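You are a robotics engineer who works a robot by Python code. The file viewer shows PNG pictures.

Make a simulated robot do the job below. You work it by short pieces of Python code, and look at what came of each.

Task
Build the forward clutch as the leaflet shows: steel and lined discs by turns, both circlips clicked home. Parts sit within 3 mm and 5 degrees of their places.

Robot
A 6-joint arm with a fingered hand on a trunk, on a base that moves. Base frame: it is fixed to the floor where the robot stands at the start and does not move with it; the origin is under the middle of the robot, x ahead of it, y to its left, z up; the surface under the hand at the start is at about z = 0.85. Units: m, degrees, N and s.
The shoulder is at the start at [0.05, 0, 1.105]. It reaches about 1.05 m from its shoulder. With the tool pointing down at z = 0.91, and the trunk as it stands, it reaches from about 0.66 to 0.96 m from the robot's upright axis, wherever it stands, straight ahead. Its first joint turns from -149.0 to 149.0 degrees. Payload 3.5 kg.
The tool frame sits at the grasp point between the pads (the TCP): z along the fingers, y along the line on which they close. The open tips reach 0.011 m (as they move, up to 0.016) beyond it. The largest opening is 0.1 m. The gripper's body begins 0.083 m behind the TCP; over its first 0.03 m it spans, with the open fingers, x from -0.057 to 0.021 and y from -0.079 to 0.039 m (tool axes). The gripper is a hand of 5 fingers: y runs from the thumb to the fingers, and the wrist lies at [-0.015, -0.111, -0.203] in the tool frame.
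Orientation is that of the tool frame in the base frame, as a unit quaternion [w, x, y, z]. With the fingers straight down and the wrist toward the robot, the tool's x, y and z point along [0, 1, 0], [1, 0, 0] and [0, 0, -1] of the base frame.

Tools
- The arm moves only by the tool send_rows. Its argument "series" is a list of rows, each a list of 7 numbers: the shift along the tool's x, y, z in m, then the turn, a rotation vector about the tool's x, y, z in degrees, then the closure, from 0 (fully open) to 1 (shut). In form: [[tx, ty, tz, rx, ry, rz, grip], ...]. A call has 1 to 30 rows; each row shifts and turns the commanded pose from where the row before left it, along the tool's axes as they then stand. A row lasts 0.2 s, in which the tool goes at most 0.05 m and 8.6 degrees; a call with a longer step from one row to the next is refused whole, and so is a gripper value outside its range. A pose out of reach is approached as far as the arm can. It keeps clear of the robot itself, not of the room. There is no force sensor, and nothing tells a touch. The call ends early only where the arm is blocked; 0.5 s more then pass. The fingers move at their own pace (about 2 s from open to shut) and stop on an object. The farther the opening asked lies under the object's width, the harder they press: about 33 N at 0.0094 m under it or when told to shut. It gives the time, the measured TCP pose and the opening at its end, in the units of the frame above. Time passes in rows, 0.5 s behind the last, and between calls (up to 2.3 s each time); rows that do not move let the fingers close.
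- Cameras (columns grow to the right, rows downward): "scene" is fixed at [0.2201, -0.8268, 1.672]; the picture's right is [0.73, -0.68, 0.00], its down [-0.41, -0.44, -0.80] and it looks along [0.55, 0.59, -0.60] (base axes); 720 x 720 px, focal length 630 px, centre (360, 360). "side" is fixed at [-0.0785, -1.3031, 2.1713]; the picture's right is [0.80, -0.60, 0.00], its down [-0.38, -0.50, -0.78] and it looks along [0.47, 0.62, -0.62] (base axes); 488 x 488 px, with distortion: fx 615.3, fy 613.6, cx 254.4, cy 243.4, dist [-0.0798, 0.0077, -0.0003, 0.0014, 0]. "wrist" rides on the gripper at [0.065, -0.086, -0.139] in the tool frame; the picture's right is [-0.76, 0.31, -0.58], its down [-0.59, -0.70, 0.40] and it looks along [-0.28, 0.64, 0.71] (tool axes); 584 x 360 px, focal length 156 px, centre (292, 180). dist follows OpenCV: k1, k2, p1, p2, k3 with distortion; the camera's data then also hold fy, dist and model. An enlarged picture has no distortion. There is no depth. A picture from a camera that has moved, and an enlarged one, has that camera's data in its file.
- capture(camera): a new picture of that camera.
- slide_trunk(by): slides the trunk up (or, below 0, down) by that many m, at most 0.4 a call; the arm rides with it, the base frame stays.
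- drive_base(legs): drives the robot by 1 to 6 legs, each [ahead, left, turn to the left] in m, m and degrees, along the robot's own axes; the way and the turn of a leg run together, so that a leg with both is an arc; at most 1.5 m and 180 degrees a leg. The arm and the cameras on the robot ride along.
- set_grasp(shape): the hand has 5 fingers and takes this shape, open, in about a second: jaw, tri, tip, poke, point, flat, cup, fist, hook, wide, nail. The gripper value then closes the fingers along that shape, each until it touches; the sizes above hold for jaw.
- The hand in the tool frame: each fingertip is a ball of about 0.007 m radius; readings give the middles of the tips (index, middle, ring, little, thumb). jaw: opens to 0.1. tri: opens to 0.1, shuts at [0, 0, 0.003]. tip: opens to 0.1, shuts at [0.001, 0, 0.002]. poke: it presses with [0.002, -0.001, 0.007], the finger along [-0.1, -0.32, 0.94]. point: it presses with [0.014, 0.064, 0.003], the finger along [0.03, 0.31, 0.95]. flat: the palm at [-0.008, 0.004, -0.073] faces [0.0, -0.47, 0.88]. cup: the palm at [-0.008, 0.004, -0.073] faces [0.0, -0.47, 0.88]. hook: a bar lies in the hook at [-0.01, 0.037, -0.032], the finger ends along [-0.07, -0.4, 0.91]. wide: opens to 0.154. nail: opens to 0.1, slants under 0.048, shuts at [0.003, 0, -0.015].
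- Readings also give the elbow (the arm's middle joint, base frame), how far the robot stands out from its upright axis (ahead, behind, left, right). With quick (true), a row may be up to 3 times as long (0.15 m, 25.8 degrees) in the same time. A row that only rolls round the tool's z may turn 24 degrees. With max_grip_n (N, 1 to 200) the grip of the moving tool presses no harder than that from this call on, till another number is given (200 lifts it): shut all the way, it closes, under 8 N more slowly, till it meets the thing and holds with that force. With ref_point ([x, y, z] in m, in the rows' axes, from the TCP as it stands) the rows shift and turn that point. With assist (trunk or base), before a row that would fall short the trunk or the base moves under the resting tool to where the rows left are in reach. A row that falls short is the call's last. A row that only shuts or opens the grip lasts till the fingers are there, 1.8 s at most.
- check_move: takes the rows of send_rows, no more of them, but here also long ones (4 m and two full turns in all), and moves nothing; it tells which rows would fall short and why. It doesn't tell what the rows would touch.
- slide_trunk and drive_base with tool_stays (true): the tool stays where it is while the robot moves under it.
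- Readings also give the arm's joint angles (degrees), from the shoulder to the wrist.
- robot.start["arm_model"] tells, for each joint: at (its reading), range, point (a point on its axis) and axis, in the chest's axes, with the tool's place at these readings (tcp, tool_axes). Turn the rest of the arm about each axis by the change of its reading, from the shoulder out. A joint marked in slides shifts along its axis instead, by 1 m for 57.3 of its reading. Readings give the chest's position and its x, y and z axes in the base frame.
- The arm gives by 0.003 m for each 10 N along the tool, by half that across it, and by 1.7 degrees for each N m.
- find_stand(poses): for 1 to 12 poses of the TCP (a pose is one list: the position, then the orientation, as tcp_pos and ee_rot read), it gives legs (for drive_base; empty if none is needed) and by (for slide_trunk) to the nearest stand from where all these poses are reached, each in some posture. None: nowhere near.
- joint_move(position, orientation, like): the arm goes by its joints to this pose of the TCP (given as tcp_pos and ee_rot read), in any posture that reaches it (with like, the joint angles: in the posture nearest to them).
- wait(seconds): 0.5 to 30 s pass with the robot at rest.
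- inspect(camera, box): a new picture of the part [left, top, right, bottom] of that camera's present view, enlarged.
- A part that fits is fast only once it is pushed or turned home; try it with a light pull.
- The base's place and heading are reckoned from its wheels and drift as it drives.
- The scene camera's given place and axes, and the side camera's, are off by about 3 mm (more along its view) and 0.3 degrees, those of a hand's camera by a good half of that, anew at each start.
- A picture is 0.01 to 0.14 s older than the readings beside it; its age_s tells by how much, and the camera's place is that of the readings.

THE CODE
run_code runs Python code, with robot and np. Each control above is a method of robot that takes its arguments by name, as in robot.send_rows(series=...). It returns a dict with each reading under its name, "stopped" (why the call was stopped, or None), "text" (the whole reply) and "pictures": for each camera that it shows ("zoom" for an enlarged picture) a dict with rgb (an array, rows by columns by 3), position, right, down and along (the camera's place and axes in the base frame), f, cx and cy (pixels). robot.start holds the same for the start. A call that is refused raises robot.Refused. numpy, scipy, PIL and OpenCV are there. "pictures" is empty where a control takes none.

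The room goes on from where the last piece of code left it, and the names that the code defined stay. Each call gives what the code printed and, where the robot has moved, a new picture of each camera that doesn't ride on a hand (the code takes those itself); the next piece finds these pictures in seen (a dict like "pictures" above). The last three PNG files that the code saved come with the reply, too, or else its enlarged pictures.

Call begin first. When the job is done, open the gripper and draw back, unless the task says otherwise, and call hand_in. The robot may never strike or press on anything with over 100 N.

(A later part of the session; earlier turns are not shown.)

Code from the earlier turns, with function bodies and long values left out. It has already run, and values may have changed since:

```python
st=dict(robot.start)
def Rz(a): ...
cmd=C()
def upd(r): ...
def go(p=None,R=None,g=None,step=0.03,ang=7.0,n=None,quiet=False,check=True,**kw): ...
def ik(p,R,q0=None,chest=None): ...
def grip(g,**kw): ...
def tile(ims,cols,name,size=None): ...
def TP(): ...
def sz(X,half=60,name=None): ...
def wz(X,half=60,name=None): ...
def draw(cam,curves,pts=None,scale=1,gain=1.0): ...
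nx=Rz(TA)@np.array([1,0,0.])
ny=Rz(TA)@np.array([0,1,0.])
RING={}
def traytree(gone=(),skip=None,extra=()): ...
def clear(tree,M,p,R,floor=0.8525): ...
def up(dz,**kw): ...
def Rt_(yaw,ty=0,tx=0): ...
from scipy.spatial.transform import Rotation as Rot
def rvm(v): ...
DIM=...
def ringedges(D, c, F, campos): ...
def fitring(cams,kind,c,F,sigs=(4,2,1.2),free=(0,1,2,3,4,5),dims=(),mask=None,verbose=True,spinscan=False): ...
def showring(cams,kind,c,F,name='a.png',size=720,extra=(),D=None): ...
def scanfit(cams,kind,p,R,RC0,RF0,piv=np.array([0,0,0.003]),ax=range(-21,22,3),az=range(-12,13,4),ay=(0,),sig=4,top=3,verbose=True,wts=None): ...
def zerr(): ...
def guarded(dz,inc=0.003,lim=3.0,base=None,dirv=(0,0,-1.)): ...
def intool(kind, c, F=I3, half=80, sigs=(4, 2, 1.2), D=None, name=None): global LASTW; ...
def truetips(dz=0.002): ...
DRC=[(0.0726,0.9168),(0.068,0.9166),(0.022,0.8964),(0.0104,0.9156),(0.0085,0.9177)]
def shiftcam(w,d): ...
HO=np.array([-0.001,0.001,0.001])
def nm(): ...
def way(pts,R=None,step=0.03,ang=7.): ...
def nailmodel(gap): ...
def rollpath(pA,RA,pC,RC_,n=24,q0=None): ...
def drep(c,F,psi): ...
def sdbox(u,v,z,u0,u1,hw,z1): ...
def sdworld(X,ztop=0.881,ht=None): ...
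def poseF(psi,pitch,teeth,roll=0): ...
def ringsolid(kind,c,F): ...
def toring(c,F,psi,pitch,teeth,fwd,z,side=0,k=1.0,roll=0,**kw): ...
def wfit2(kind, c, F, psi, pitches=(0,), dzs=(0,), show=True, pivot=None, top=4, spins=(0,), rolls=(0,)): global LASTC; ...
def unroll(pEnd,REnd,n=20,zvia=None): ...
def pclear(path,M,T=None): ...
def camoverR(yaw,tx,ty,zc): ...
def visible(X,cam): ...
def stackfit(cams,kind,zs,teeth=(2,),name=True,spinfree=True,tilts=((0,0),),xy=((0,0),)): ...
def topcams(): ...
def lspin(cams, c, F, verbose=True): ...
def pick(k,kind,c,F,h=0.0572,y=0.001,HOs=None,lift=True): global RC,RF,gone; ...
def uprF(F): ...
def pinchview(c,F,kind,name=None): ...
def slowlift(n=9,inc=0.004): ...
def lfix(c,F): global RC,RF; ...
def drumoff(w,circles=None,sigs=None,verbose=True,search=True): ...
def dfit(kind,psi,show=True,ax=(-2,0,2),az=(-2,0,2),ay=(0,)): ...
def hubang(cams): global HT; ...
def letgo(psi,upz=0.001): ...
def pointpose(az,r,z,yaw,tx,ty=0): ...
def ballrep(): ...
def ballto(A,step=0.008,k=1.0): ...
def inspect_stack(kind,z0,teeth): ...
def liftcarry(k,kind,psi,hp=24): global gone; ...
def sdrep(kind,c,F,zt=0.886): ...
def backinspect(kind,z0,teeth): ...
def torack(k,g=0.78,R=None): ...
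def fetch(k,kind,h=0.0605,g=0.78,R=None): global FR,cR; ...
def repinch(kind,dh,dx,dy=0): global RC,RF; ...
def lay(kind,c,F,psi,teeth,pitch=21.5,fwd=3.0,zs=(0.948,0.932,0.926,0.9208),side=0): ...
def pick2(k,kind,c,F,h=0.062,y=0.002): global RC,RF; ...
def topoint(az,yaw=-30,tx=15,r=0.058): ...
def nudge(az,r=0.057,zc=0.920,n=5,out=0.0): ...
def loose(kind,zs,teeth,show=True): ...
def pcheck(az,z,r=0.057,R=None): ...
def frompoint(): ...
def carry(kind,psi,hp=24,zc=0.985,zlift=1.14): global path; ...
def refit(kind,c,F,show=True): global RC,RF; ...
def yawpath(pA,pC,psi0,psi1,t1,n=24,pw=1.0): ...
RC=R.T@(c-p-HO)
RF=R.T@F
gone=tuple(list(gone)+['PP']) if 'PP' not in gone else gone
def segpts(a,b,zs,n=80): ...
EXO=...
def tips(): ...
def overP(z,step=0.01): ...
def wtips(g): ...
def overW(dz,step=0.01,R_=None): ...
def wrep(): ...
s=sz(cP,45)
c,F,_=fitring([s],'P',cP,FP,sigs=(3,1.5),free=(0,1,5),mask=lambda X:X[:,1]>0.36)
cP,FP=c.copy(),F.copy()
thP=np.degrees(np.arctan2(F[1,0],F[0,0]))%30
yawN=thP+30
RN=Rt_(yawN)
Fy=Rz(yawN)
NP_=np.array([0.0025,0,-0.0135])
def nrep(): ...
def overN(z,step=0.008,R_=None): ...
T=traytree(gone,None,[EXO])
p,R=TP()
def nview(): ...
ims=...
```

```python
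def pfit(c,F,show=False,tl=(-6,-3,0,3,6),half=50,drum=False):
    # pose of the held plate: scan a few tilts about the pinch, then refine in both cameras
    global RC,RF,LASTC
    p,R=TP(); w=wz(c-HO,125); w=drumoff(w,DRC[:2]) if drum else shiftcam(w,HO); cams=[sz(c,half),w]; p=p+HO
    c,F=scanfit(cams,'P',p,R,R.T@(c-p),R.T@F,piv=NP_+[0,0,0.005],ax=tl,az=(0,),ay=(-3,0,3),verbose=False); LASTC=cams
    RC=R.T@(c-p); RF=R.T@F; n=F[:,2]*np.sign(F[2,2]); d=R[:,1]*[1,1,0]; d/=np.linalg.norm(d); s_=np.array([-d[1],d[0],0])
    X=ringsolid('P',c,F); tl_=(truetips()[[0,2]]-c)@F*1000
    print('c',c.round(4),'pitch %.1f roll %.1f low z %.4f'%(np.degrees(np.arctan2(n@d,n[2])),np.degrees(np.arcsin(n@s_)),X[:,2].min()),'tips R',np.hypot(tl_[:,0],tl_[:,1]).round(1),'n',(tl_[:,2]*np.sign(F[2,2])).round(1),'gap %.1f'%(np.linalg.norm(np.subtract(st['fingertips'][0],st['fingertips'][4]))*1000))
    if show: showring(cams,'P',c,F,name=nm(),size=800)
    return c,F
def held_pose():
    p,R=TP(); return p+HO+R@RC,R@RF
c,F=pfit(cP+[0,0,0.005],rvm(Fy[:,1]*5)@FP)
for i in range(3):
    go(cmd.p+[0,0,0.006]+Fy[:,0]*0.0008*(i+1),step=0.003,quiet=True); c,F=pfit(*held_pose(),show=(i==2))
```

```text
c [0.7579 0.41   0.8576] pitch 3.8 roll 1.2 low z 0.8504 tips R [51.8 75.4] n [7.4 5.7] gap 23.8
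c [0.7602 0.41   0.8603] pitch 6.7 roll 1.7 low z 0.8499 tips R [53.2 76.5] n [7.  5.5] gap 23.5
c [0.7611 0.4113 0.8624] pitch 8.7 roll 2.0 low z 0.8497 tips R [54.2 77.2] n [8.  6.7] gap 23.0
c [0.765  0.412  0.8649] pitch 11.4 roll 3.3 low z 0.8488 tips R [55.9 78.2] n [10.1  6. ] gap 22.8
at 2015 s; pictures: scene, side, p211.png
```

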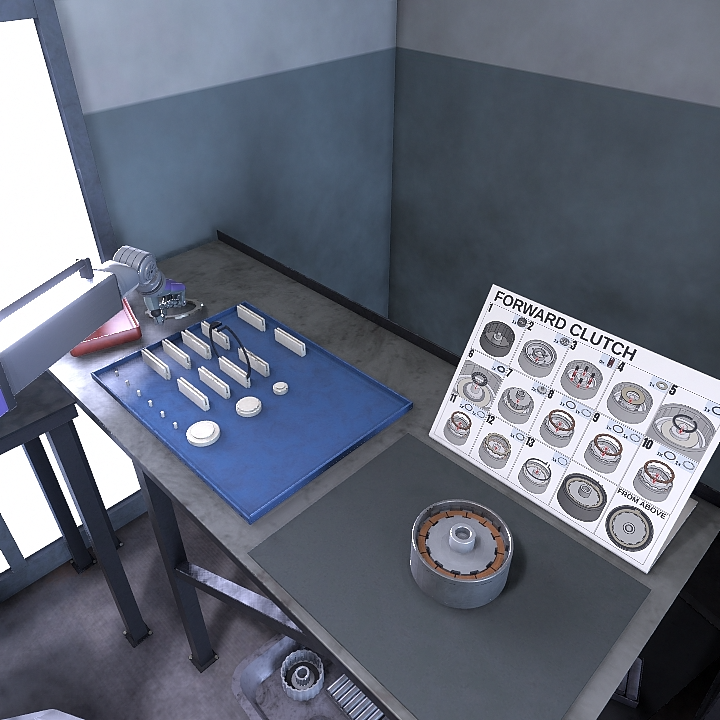

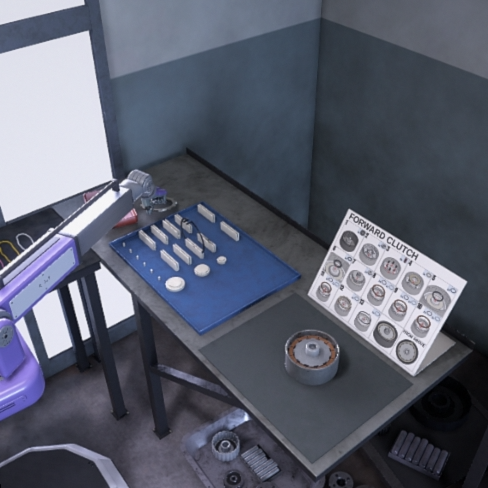

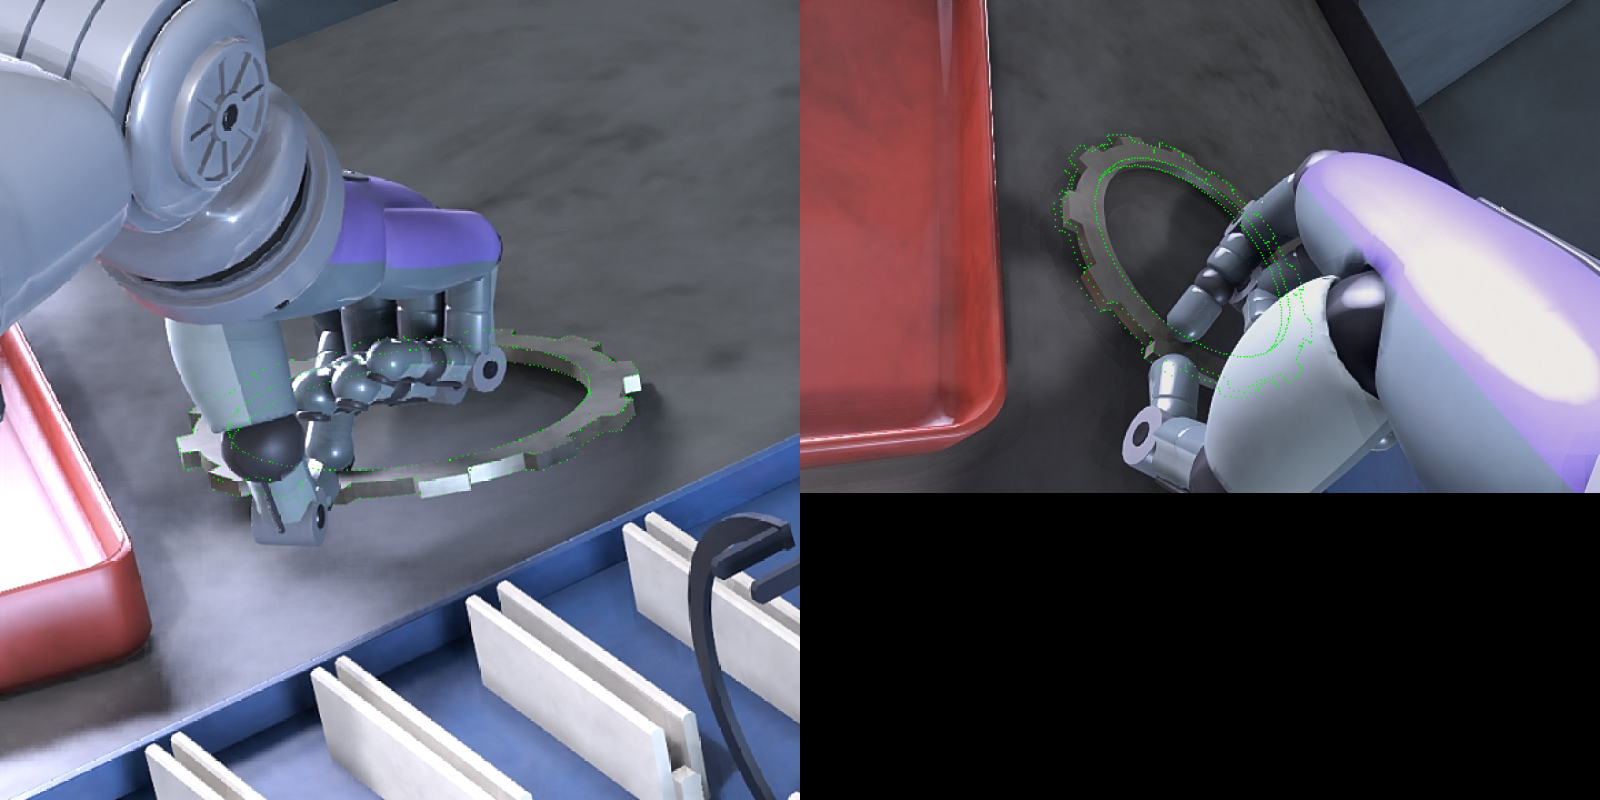

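```python
p,R=TP(); pin=p+HO+R@NP_; X=ringsolid('P',c,F); A0=X[X[:,2]<X[:,2].min()+0.0008].mean(0); print(pin.round(4),A0.round(4))
uv=lambda a:np.array([np.cos(np.radians(a)),np.sin(np.radians(a)),0])
th0=yawN+180; A0=c-uv(th0)*0.066; A0[2]=0.850; v0=pin-A0; Lp=np.linalg.norm(v0); al0=np.degrees(np.arcsin(v0[2]/Lp)); print(Lp,al0)
def tstate(A,th,al,be):
    pn=A+Lp*(np.cos(np.radians(al+al0-11.4))*uv(th)+np.array([0,0,np.sin(np.radians(al+al0-11.4))])); R_=Rt_(th-180,0,be)
    Fp=rvm(uv(th-90)*al)@Rz(th); cp=A+Fp[:,0]*0.067+Fp[:,2]*0.0025
    return pn-R_@NP_,R_,cp,Fp
states=[(A0,th0,11.4,0),(A0,226,15,4),(A0,231,18.5,7),(A0,236,21,9),(A0,240,22,10)]
A_=A0.copy(); th=240.
for i in range(8):
    Lh=Lp*np.cos(np.radians(25)); pn=A_+Lh*uv(th)+uv(262)*0.0105; d_=pn-A_; th=np.degrees(np.arctan2(d_[1],d_[0]))%360; A_=pn-Lh*uv(th); states.append((A_.copy(),th,22,11+i*0.7))
T=traytree(gone,None,[EXO])
for s_ in states:
    p_,R_,cp,Fp=tstate(*s_); Xp=ringsolid('P',cp,Fp)
    print(np.round(s_[0],3),round(s_[1]),cp.round(3),'hand %.0f plate %.0f'%(clear(T,nailmodel(10),p_,R_,floor=0)*1000,T.query(Xp)[0].min()*1000),ik(p_,R_)[0].round(1))
```

```text
[0.7156 0.3719 0.8873] [0.7994 0.4646 0.8492]
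0.134852197387136 16.072592277010454
[0.814 0.456 0.85 ] 222 [0.766 0.413 0.866] hand 27 plate 27 [-29.3  87.8   0.   15.1   9.8 -51.9 -16.5]
[0.814 0.456 0.85 ] 226 [0.769 0.41  0.87 ] hand 33 plate 32 [-28.5  89.    0.   16.3  11.2 -57.7 -21. ]
[0.814 0.456 0.85 ] 231 [0.774 0.407 0.874] hand 37 plate 33 [-27.6  90.    0.   17.5  13.  -62.6 -26.7]
[0.814 0.456 0.85 ] 236 [0.779 0.405 0.876] hand 41 plate 35 [-26.7  90.6   0.   18.5  14.5 -66.4 -32.4]
[0.814 0.456 0.85 ] 240 [0.783 0.403 0.877] hand 41 plate 36 [-26.1  90.8   0.   19.2  15.8 -68.6 -36.9]
[0.809 0.448 0.85 ] 242 [0.78  0.394 0.877] hand 37 plate 30 [-25.6  90.9   0.   19.1  16.  -70.1 -39. ]
[0.805 0.439 0.85 ] 243 [0.777 0.384 0.877] hand 34 plate 24 [-25.   90.9   0.   19.   16.3 -71.3 -41. ]
[0.801 0.43  0.85 ] 245 [0.775 0.374 0.877] hand 32 plate 20 [-24.4  91.    0.   18.9  16.4 -72.5 -42.9]
[0.797 0.421 0.85 ] 246 [0.772 0.365 0.877] hand 29 plate 16 [-23.8  91.1   0.   18.8  16.5 -73.6 -44.7]
[0.793 0.411 0.85 ] 247 [0.769 0.355 0.877] hand 28 plate 12 [-23.2  91.1   0.   18.6  16.5 -74.6 -46.3]
[0.789 0.402 0.85 ] 248 [0.766 0.345 0.877] hand 26 plate 8 [-22.7  91.2   0.   18.5  16.5 -75.7 -47.8]
[0.785 0.392 0.85 ] 250 [0.764 0.335 0.877] hand 27 plate 5 [-22.1  91.2   0.   18.3  16.3 -76.6 -49.3]
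[0.782 0.382 0.85 ] 251 [0.762 0.325 0.877] hand 26 plate 2 [-21.6  91.3   0.   18.2  16.1 -77.6 -50.7]
at 2015 s; pictures: none, as the robot has not moved
```

```python
states=[(A0,th0,11.4,0),(A0,225,14.5,3.5),(A0,229,17.5,6.5),(A0,233,20,9)]
A_=A0.copy(); th=233.
for i in range(8):
    Lh=Lp*np.cos(np.radians(24.6)); pn=A_+Lh*uv(th)+uv(264)*0.0092; d_=pn-A_; th=np.degrees(np.arctan2(d_[1],d_[0]))%360; A_=pn-Lh*uv(th); states.append((A_.copy(),th,20.5+0.2*i,10+i*0.7))
poses=[]
for s_ in states:
    p_,R_,cp,Fp=tstate(*s_); Xp=ringsolid('P',cp,Fp); poses.append((p_,R_))
    print(round(s_[1]),cp.round(3),'hand %.0f plate %.0f'%(clear(T,nailmodel(10),p_,R_,floor=0)*1000,T.query(Xp)[0].min()*1000),ik(p_,R_)[0].round(1))
p,R=TP(); offp=cmd.p-poses[0][0]; Qe=cmd.R@poses[0][1].T; print(offp,np.degrees(Rot.from_matrix(Qe).magnitude()))
for i in (1,2,3,4):
    way([(poses[i][0]+offp,Qe@poses[i][1])],step=0.004,ang=2); c,F=pfit(*held_pose(),show=(i==4))
```

```text
222 [0.766 0.413 0.866] hand 27 plate 27 [-29.3  87.8   0.   15.1   9.8 -51.9 -16.5]
225 [0.769 0.411 0.869] hand 33 plate 31 [-28.7  88.9   0.   16.1  10.7 -56.9 -19.7]
229 [0.773 0.409 0.873] hand 37 plate 33 [-28.   89.7   0.   17.1  12.  -61.5 -24.2]
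233 [0.777 0.407 0.875] hand 41 plate 34 [-27.4  90.4   0.   18.1  12.9 -65.3 -28.6]
235 [0.774 0.399 0.876] hand 37 plate 29 [-26.8  90.6   0.   18.2  13.5 -67.  -31.1]
237 [0.771 0.391 0.876] hand 33 plate 25 [-26.2  90.7   0.   18.1  14.2 -68.3 -33.6]
239 [0.769 0.383 0.876] hand 31 plate 21 [-25.6  90.8   0.   18.1  14.7 -69.6 -35.9]
241 [0.766 0.375 0.876] hand 28 plate 17 [-25.   90.9   0.   18.   15.  -70.8 -38.1]
242 [0.764 0.367 0.877] hand 26 plate 15 [-24.5  91.    0.   18.   15.3 -72.  -40.1]
244 [0.762 0.358 0.877] hand 25 plate 11 [-24.   91.    0.   17.9  15.4 -73.1 -42. ]
245 [0.759 0.35  0.877] hand 25 plate 9 [-23.5  91.1   0.   17.8  15.5 -74.2 -43.7]
246 [0.757 0.341 0.877] hand 23 plate 6 [-23.   91.2   0.   17.8  15.5 -75.3 -45.3]
[-0.0056  0.008  -0.0025] 0.18267206238175404
c [0.7696 0.4056 0.8692] pitch 14.1 roll 0.9 low z 0.8504 tips R [54.7 76.7] n [9.5 5.7] gap 22.8
c [0.7739 0.4034 0.8728] pitch 17.6 roll -0.2 low z 0.8500 tips R [54. 76.] n [8.4 5.6] gap 22.5
c [0.7717 0.4019 0.8693] pitch 19.4 roll -1.7 low z 0.8446 tips R [63.4 72. ] n [19.1 14.6] gap 10.1
c [0.7693 0.3968 0.8716] pitch 18.2 roll -2.5 low z 0.8480 tips R [62.3 70.2] n [18.1 15.6] gap 8.8
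at 2019 s; pictures: scene, side, p212.png
```

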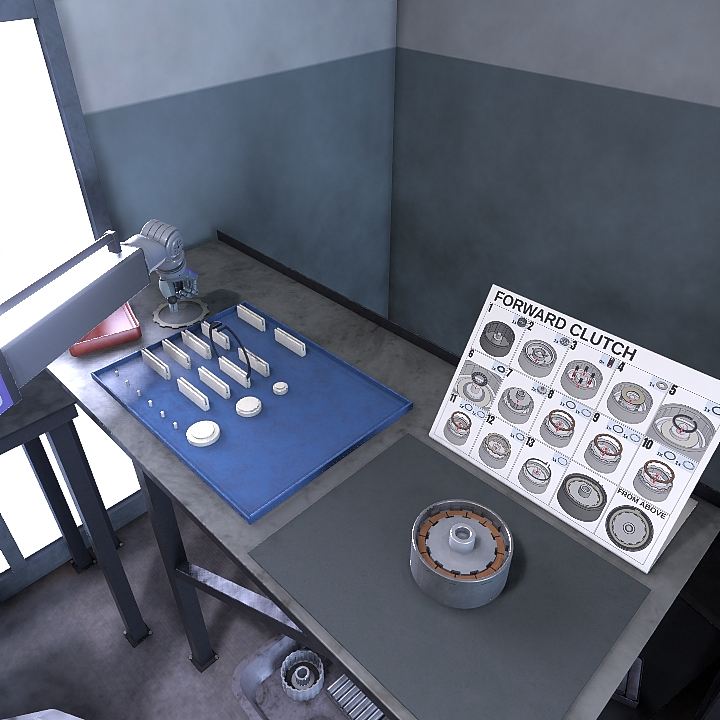

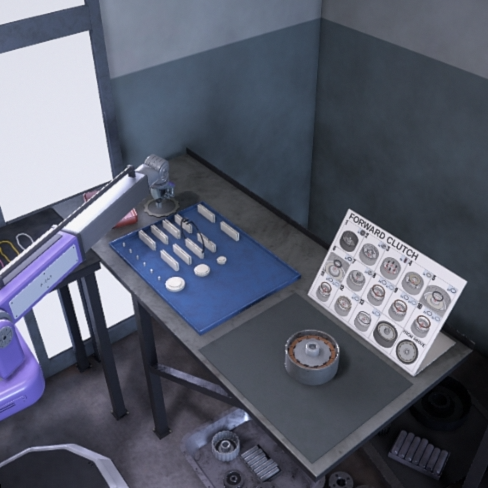

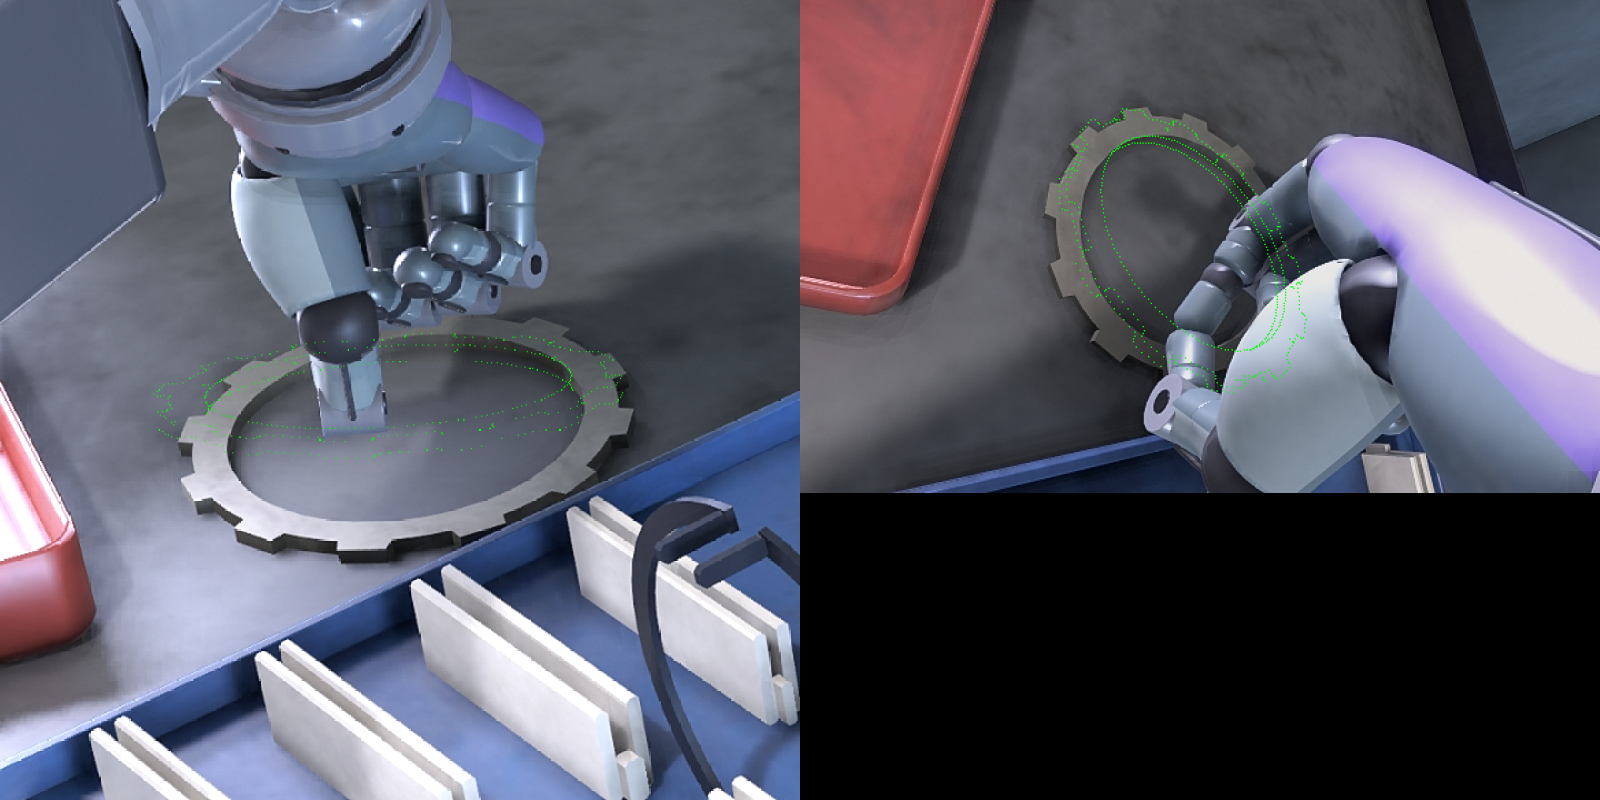

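```python
grip(0.75,max_grip_n=200); up(0.015,quiet=True)
c0=np.array([0.772,0.402,0.8525]); s=sz(c0,45); c,F,_=fitring([s],'P',c0,Rz(20),sigs=(8,5,3,1.5),free=(0,1,5),spinscan=True,mask=lambda X:X[:,1]>0.36); cP,FP=c.copy(),F.copy(); thP=np.degrees(np.arctan2(F[1,0],F[0,0]))%30; print(thP)
intool('P',cP,F=FP,half=120,sigs=(5,3,1.2))
w=shiftcam(wz(np.array([0.76,0.33,0.86])-HO,150),HO)
E=[ringedges(DIM['P'],cP,FP,np.array(s['position']))[0],segpts((0.66,0.310),(0.9,0.318),(0.868,),40),np.array([[*(RING[n]+nx*a+ny*0.048)[:2],0.8815] for n in ('S2','PP','S3') for a in (-0.0065,0.0065)])]
tile([draw(sz(np.array([0.76,0.34,0.86]),45),E),draw(w,E)],2,nm(),size=900)
```

```text
ring c [0.7749 0.4027 0.8525] n [0. 0. 1.] score 0.811 {}
18.833381712199955
in tool [ 3.  74.1 44. ] HO [ 1.7 -5.6  1.3]
at 2021 s; pictures: scene, side, p213.png
```

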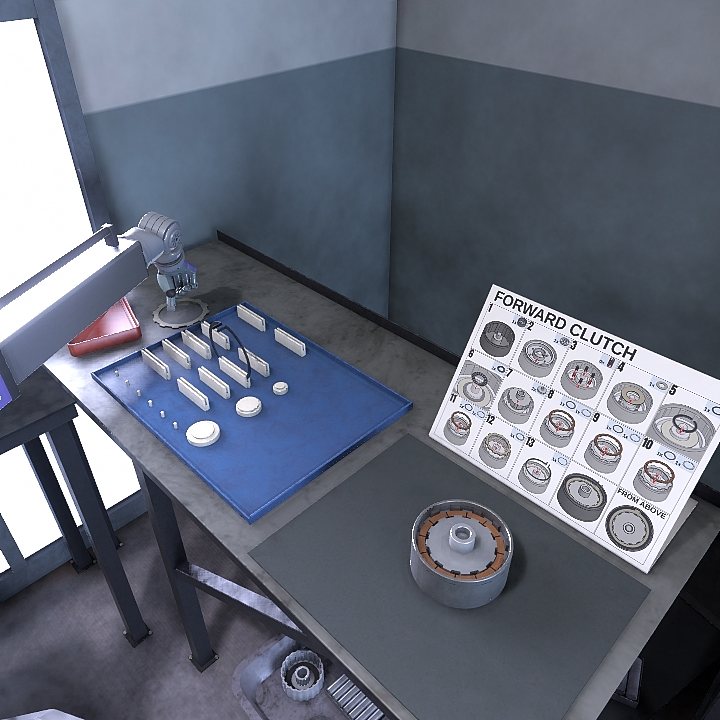

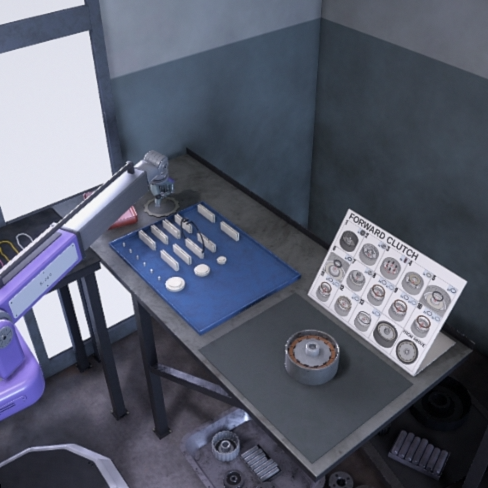

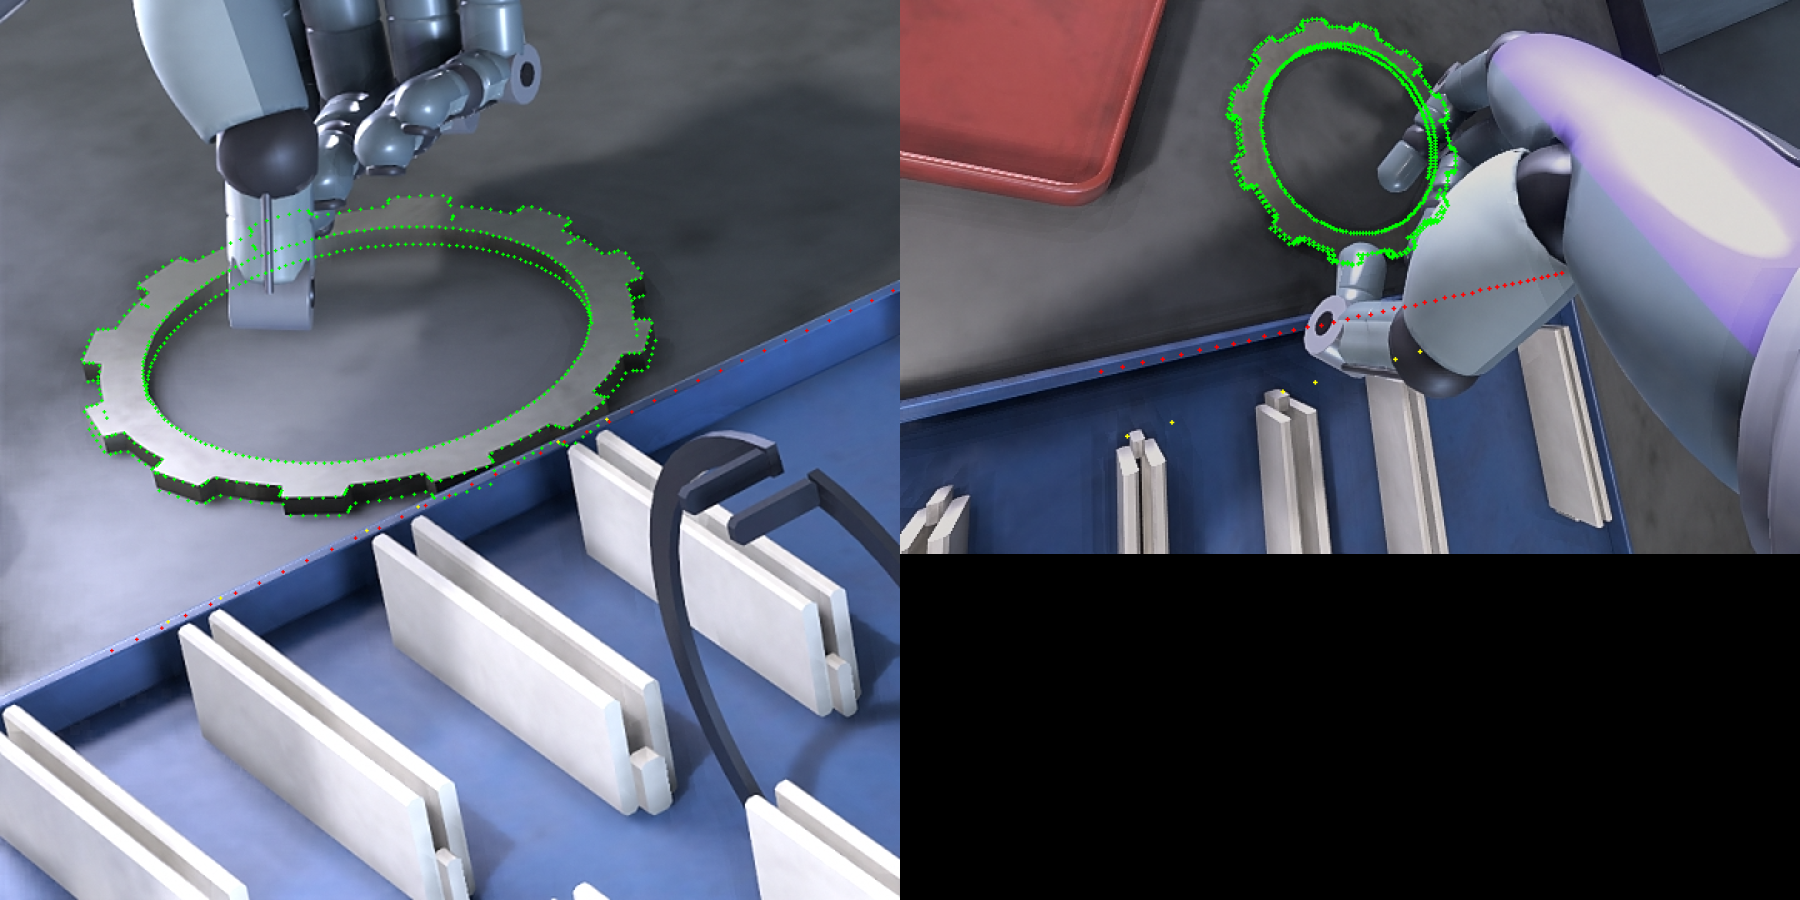

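```python
s2=sz(np.array([0.76,0.34,0.86]),45); L0=segpts((0.66,0.310),(0.9,0.318),(0.868,),40); cs_=np.array(s2['position']); E=[]
for z in (0.866,0.864,0.862,0.860):
    L=cs_+(L0-cs_)*((z-cs_[2])/(0.868-cs_[2])); E.append(L); print(z,np.interp(0.77,L[:,0],L[:,1]).round(4))
w=shiftcam(wz(np.array([0.69,0.315,0.865])-HO,30),HO); tile([draw(w,E),draw(sz(np.array([0.72,0.315,0.865]),15),E[:1])],2,nm(),size=900)
```

```text
0.866 0.3165
0.864 0.3193
0.862 0.322
0.86 0.3248
at 2021 s; pictures: p214.png
```

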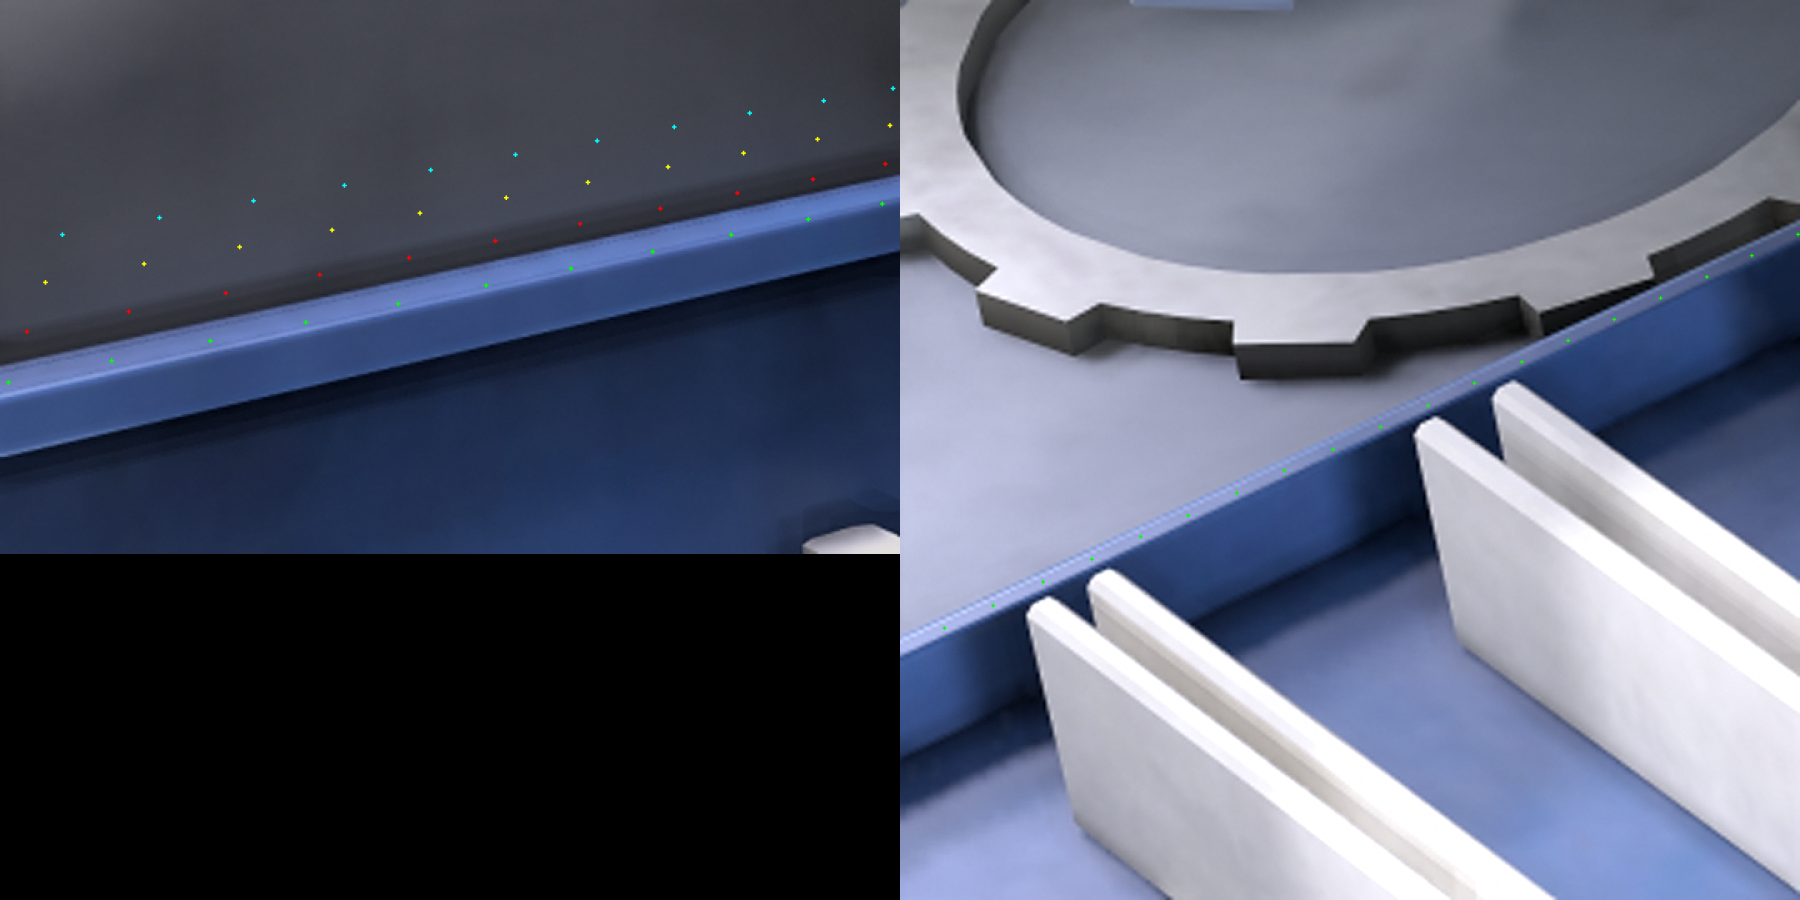

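```python
EXO=np.vstack([segpts((0.513,0.3085),(0.9,0.321),(0.855,0.866),130),segpts((0.66,0.357),(0.699,0.568),(0.85,0.87,0.895)),segpts((0.66,0.357),(0.511,0.397),(0.85,0.87,0.895))]); T=traytree(gone,None,[EXO])
yawN=thP+15; RN=Rt_(yawN); Fy=Rz(yawN); RB=0.0575
def overN(z,step=0.008,R_=None):
    p,R=TP(); R_=cmd.R if R_ is None else R_; Rr=R_@cmd.R.T@R
    go(cmd.p+(np.r_[(cP-Fy[:,0]*RB)[:2],z]-Rr@NP_)-(p+HO),R_,step=step,quiet=True)
print('clear',clear(T,nailmodel(22),np.r_[(cP-Fy[:,0]*RB)[:2],0.858]-RN@NP_,RN,floor=0)*1000)
grip(0.78); overN(0.897,R_=RN@TP()[1].T@cmd.R); intool('P',cP,F=FP,half=120,sigs=(3,1.2)); overN(0.872,0.005); intool('P',cP,F=FP,half=120,sigs=(3,1.2)); t=nrep()
go(cmd.p+Fy[:,0]*(-RB-t[:,0].mean()*1e-3)-Fy[:,1]*t[:,1].mean()*1e-3+[0,0,-0.008],step=0.003,quiet=True); nrep()
ok=guarded(0.012,inc=0.0015,lim=2.6,base=0.0); intool('P',cP,F=FP,half=120,sigs=(3,1.2)); t=nrep(); tile(nview(),2,nm(),size=750)
th0=yawN+180; A0=cP-uv(th0)*0.065; A0[2]=0.850; Lp=0.1225
def tstate(A,th,al,be):
    Fp=rvm(uv(th-90)*al)@Rz(th); cp=A+Fp[:,0]*0.065+Fp[:,2]*0.0025; pn=cp+Fp[:,0]*RB+Fp[:,2]*0.0055; R_=Rt_(th-180,0,be)
    return pn-R_@NP_,R_,cp,Fp@Rz(15)
states=[(A0,th0,0,0),(A0,th0,4,2),(A0,th0,8,5),(A0,th0,11.5,8)]
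A_=A0.copy(); th=th0; Lh=Lp*np.cos(np.radians(11.5))
for i in range(6):
    pn=A_+Lh*uv(th)+np.array([-0.014,-0.045,0])/6; d_=pn-A_; th=np.degrees(np.arctan2(d_[1],d_[0]))%360; A_=pn-Lh*uv(th); states.append((A_.copy(),th,12,8.5))
poses=[]
for s_ in states:
    p_,R_,cp,Fp=tstate(*s_); Xp=ringsolid('P',cp,Fp); poses.append((p_,R_))
    print(round(s_[1]),cp.round(3),'hand %.0f plate %.0f'%(clear(T,nailmodel(10),p_,R_,floor=0)*1000,T.query(Xp)[0].min()*1000),ik(p_,R_)[0].round(1))
```

```text
clear 22.92093878937866
in tool [ 0.1 58.6 30.8] HO [ 0.1 -4.4  1.5]
in tool [ 2.6 56.9  6. ] HO [ 0.1 -4.4  0.9]
tips along/across/up [[-38.4, 0.4, 17.9], [-77.2, 0.1, 18.7]] zerr 1.3 0.0215
tips along/across/up [[-38.4, 0.2, 9.9], [-77.2, -0.1, 10.8]] zerr 1.4 0.0215
contact after 9.0 mm [np.float64(0.6), np.float64(1.1), np.float64(0.6), np.float64(0.2), np.float64(1.4), np.float64(3.0)]
in tool [ 3.6 57.3 -7.7] HO [ 0.3 -5.   3.1]
tips along/across/up [[-39.4, -0.8, 5.1], [-77.6, -0.9, 4.8]] zerr 3.0 0.022
214 [0.775 0.403 0.852] hand 24 plate 19 [-30.1  85.6   0.   15.5   3.1 -48.7  -5.1]
214 [0.775 0.403 0.857] hand 27 plate 19 [-30.1  86.6   0.   15.9   2.8 -51.7  -4.9]
214 [0.776 0.403 0.862] hand 30 plate 20 [-30.2  87.6   0.   16.6   2.4 -55.7  -4.5]
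214 [0.776 0.404 0.865] hand 35 plate 21 [-30.2  88.6   0.   17.2   2.1 -59.6  -4.3]
216 [0.773 0.398 0.866] hand 29 plate 16 [-29.6  88.7   0.   17.1   3.6 -60.4  -7.5]
218 [0.769 0.392 0.866] hand 24 plate 11 [-29.   88.7   0.   16.8   5.  -60.6 -10.7]
220 [0.766 0.386 0.866] hand 19 plate 6 [-28.4  88.7   0.   16.6   6.4 -60.9 -13.6]
222 [0.762 0.38  0.866] hand 16 plate 3 [-27.8  88.7   0.   16.3   7.8 -61.2 -16.5]
224 [0.759 0.374 0.866] hand 13 plate 1 [-27.2  88.6   0.   16.1   9.  -61.5 -19.2]
226 [0.755 0.368 0.866] hand 11 plate 2 [-26.6  88.6   0.   15.8  10.2 -61.9 -21.8]
at 2029 s; pictures: scene, side, p215.png
```

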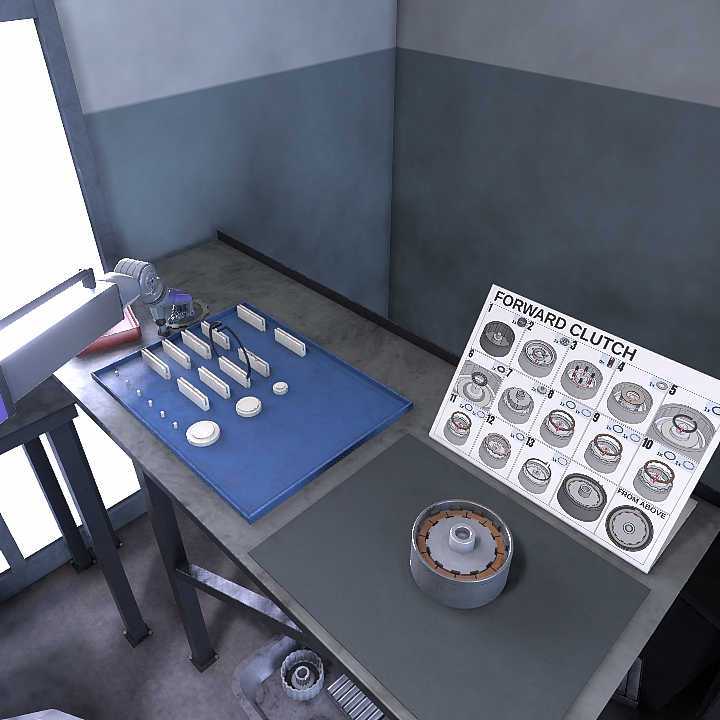

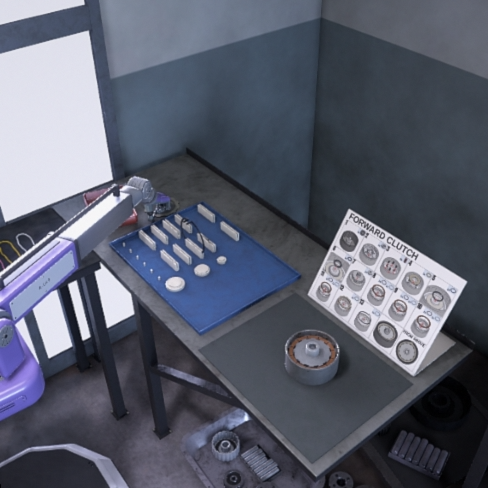

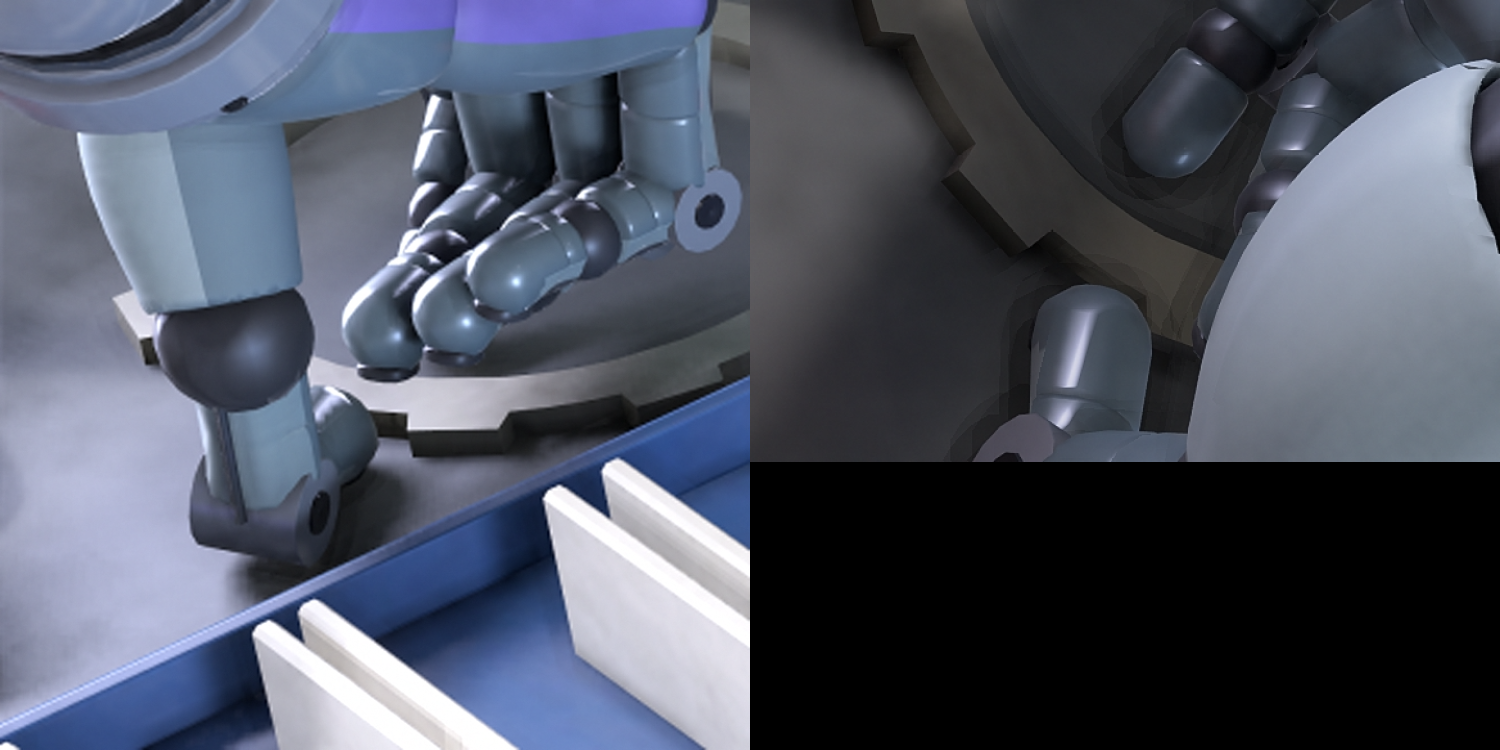

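```python
states=[(A0,th0,0,0),(A0,th0,4.5,3),(A0,th0,9,7),(A0,th0,13.8,11.5)]
A_=A0.copy(); th=th0; Lh=Lp*np.cos(np.radians(13.8))
for i in range(6):
    pn=A_+Lh*uv(th)+np.array([-0.013,-0.045,0])/6; d_=pn-A_; th=np.degrees(np.arctan2(d_[1],d_[0]))%360; A_=pn-Lh*uv(th); states.append((A_.copy(),th,14,12))
poses=[tstate(*s_)[:2] for s_ in states]; print([round(T.query(ringsolid('P',*tstate(*s_)[2:]))[0].min()*1000) for s_ in states],[ik(*q_)[0][3].round(1) for q_ in poses])
offp=cmd.p+[0,0,0.003]-poses[0][0]; Qe=cmd.R@poses[0][1].T
grip(1.0,max_grip_n=9); upd(robot.wait(seconds=0.5)); nrep()
way([(p_+offp,Qe@R_) for p_,R_ in poses[1:4]],step=0.007,ang=3); c,F=pfit(*tstate(*states[3])[2:])
gap=np.linalg.norm(np.subtract(st['fingertips'][0],st['fingertips'][4]))
if gap>0.015:
    way([(p_+offp,Qe@R_) for p_,R_ in poses[4:]],step=0.009,ang=3); c,F=pfit(*held_pose(),show=True)
else: showring(LASTC,'P',c,F,name=nm(),size=800)
```

```text
[19, 20, 20, 22, 17, 13, 8, 5, 3, 2] [np.float64(15.5), np.float64(16.1), np.float64(17.0), np.float64(18.0), np.float64(17.9), np.float64(17.6), np.float64(17.3), np.float64(17.1), np.float64(16.9), np.float64(16.6)]
tips along/across/up [[-49.8, 0.6, 6.0], [-69.8, -1.5, 5.3]] zerr 2.2 0.0043
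c [0.7763 0.4062 0.8689] pitch 15.0 roll 3.6 low z 0.8487 tips R [51.6 67.8] n [5.3 3.5] gap 17.2
c [0.7562 0.3708 0.8681] pitch 12.6 roll 3.0 low z 0.8507 tips R [53.6 69.9] n [8.  7.1] gap 17.2
at 2033 s; pictures: scene, side, p216.png
```

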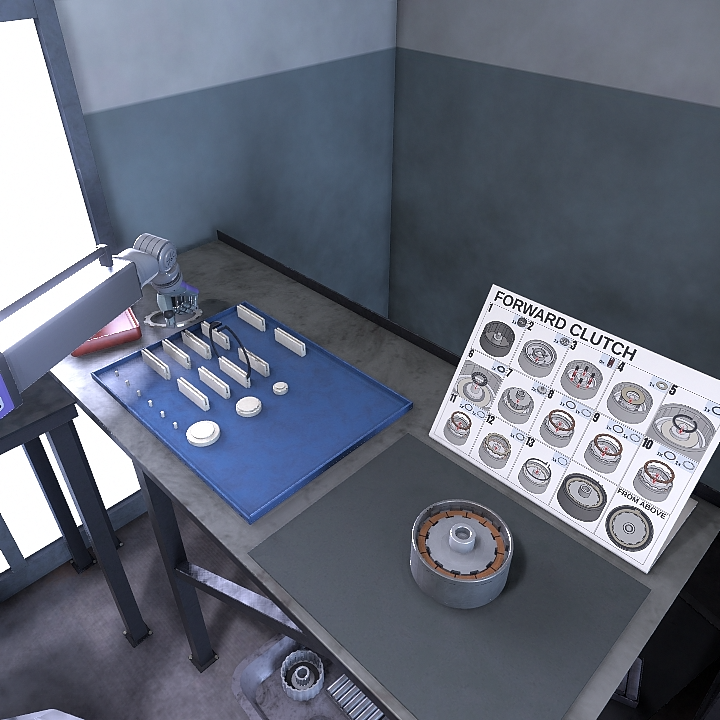

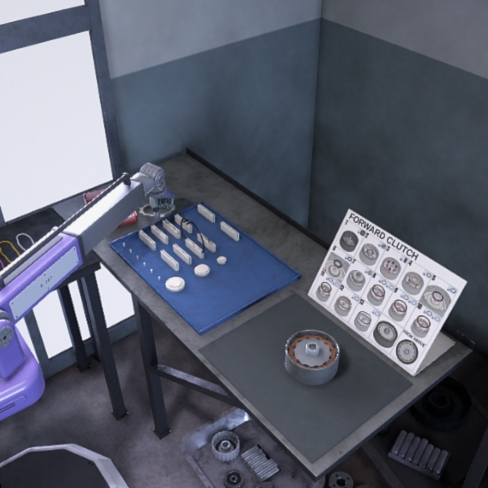

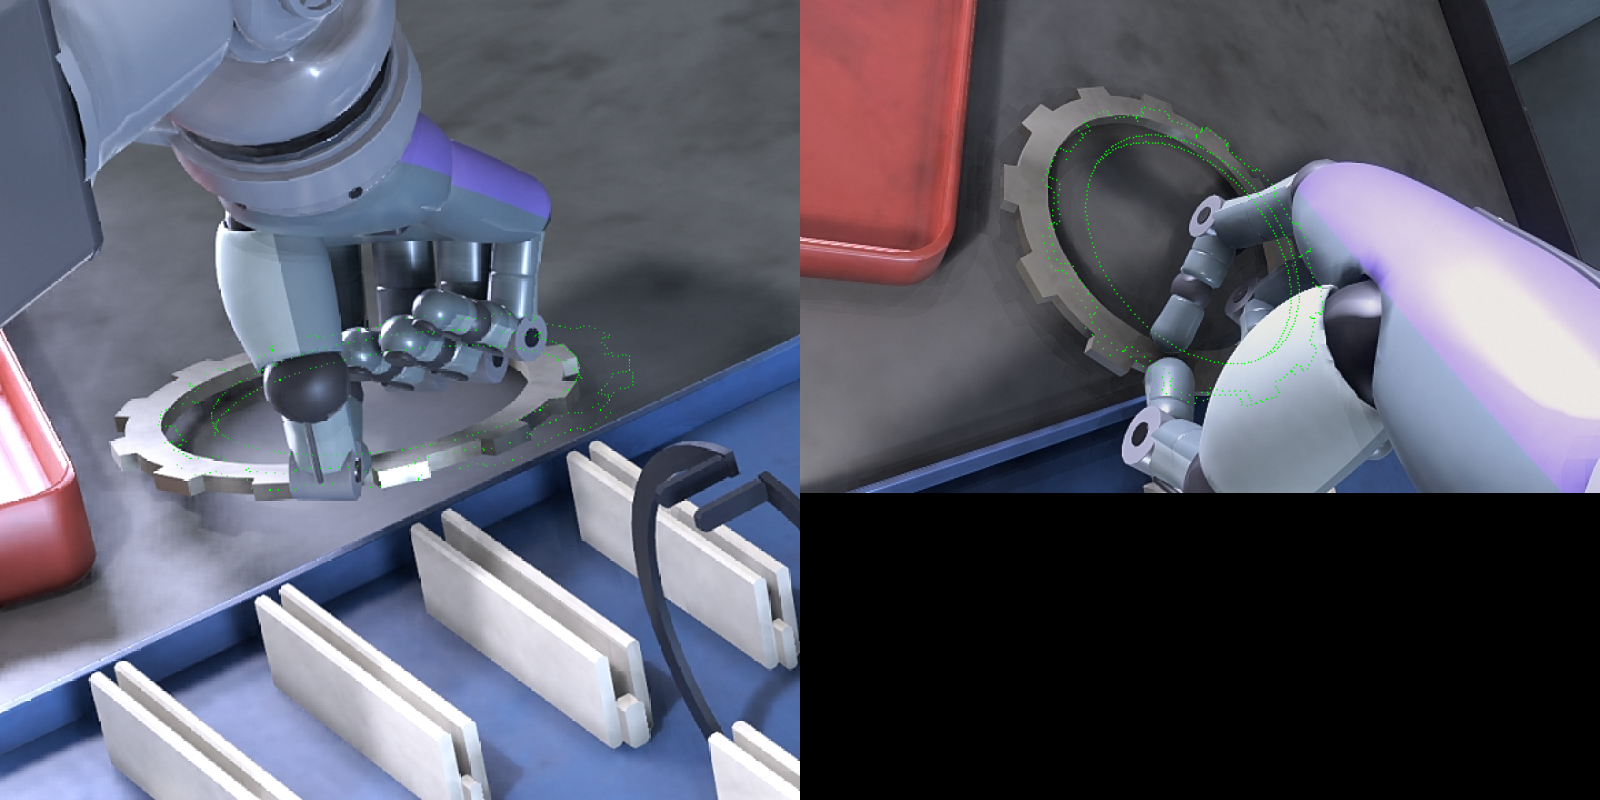

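```python
def pfit2(c,F,yaws=range(-24,25,4),tl=(-4,0,4),rl=(-8,-4,0,4,8),show=True,half=50,piv=None,drum=False):
    global RC,RF,LASTC
    p,R=TP(); w=wz(c-HO,125); w=drumoff(w,DRC[:2]) if drum else shiftcam(w,HO); cams=[sz(c,half),w]; p=p+HO
    c,F=scanfit(cams,'P',p,R,R.T@(c-p),R.T@F,piv=NP_+[0,0,0.005] if piv is None else piv,ax=tl,az=yaws,ay=rl,top=4); LASTC=cams
    RC=R.T@(c-p); RF=R.T@F; n=F[:,2]*np.sign(F[2,2]); X=ringsolid('P',c,F); tl_=(truetips()[[0,2]]-c)@F*1000
    print('tilt %.1f high az %.0f low z %.4f min y %.4f'%(np.degrees(np.arccos(n[2])),np.degrees(np.arctan2(-n[1],-n[0]))%360,X[:,2].min(),X[:,1].min()),'tips R',np.hypot(tl_[:,0],tl_[:,1]).round(1),'n',(tl_[:,2]*np.sign(F[2,2])).round(1))
    if show: showring(cams,'P',c,F,name=nm(),size=800)
    return c,F
c,F=pfit2(c,F)
X=ringsolid('P',c,F); m=X[:,1]<0.3175; print(m.sum(), X[m][:,2].min() if m.any() else None, T.query(X)[0].min())
```

```text
score 0.764 c [0.7441 0.3789 0.8672] n [0.1   0.187 0.977]
tilt 12.3 high az 242 low z 0.8506 min y 0.3134 tips R [52.8 69.9] n [9.4 8.7]
39 0.8741294351399427 0.007915256341921178
at 2033 s; pictures: p217.png
```

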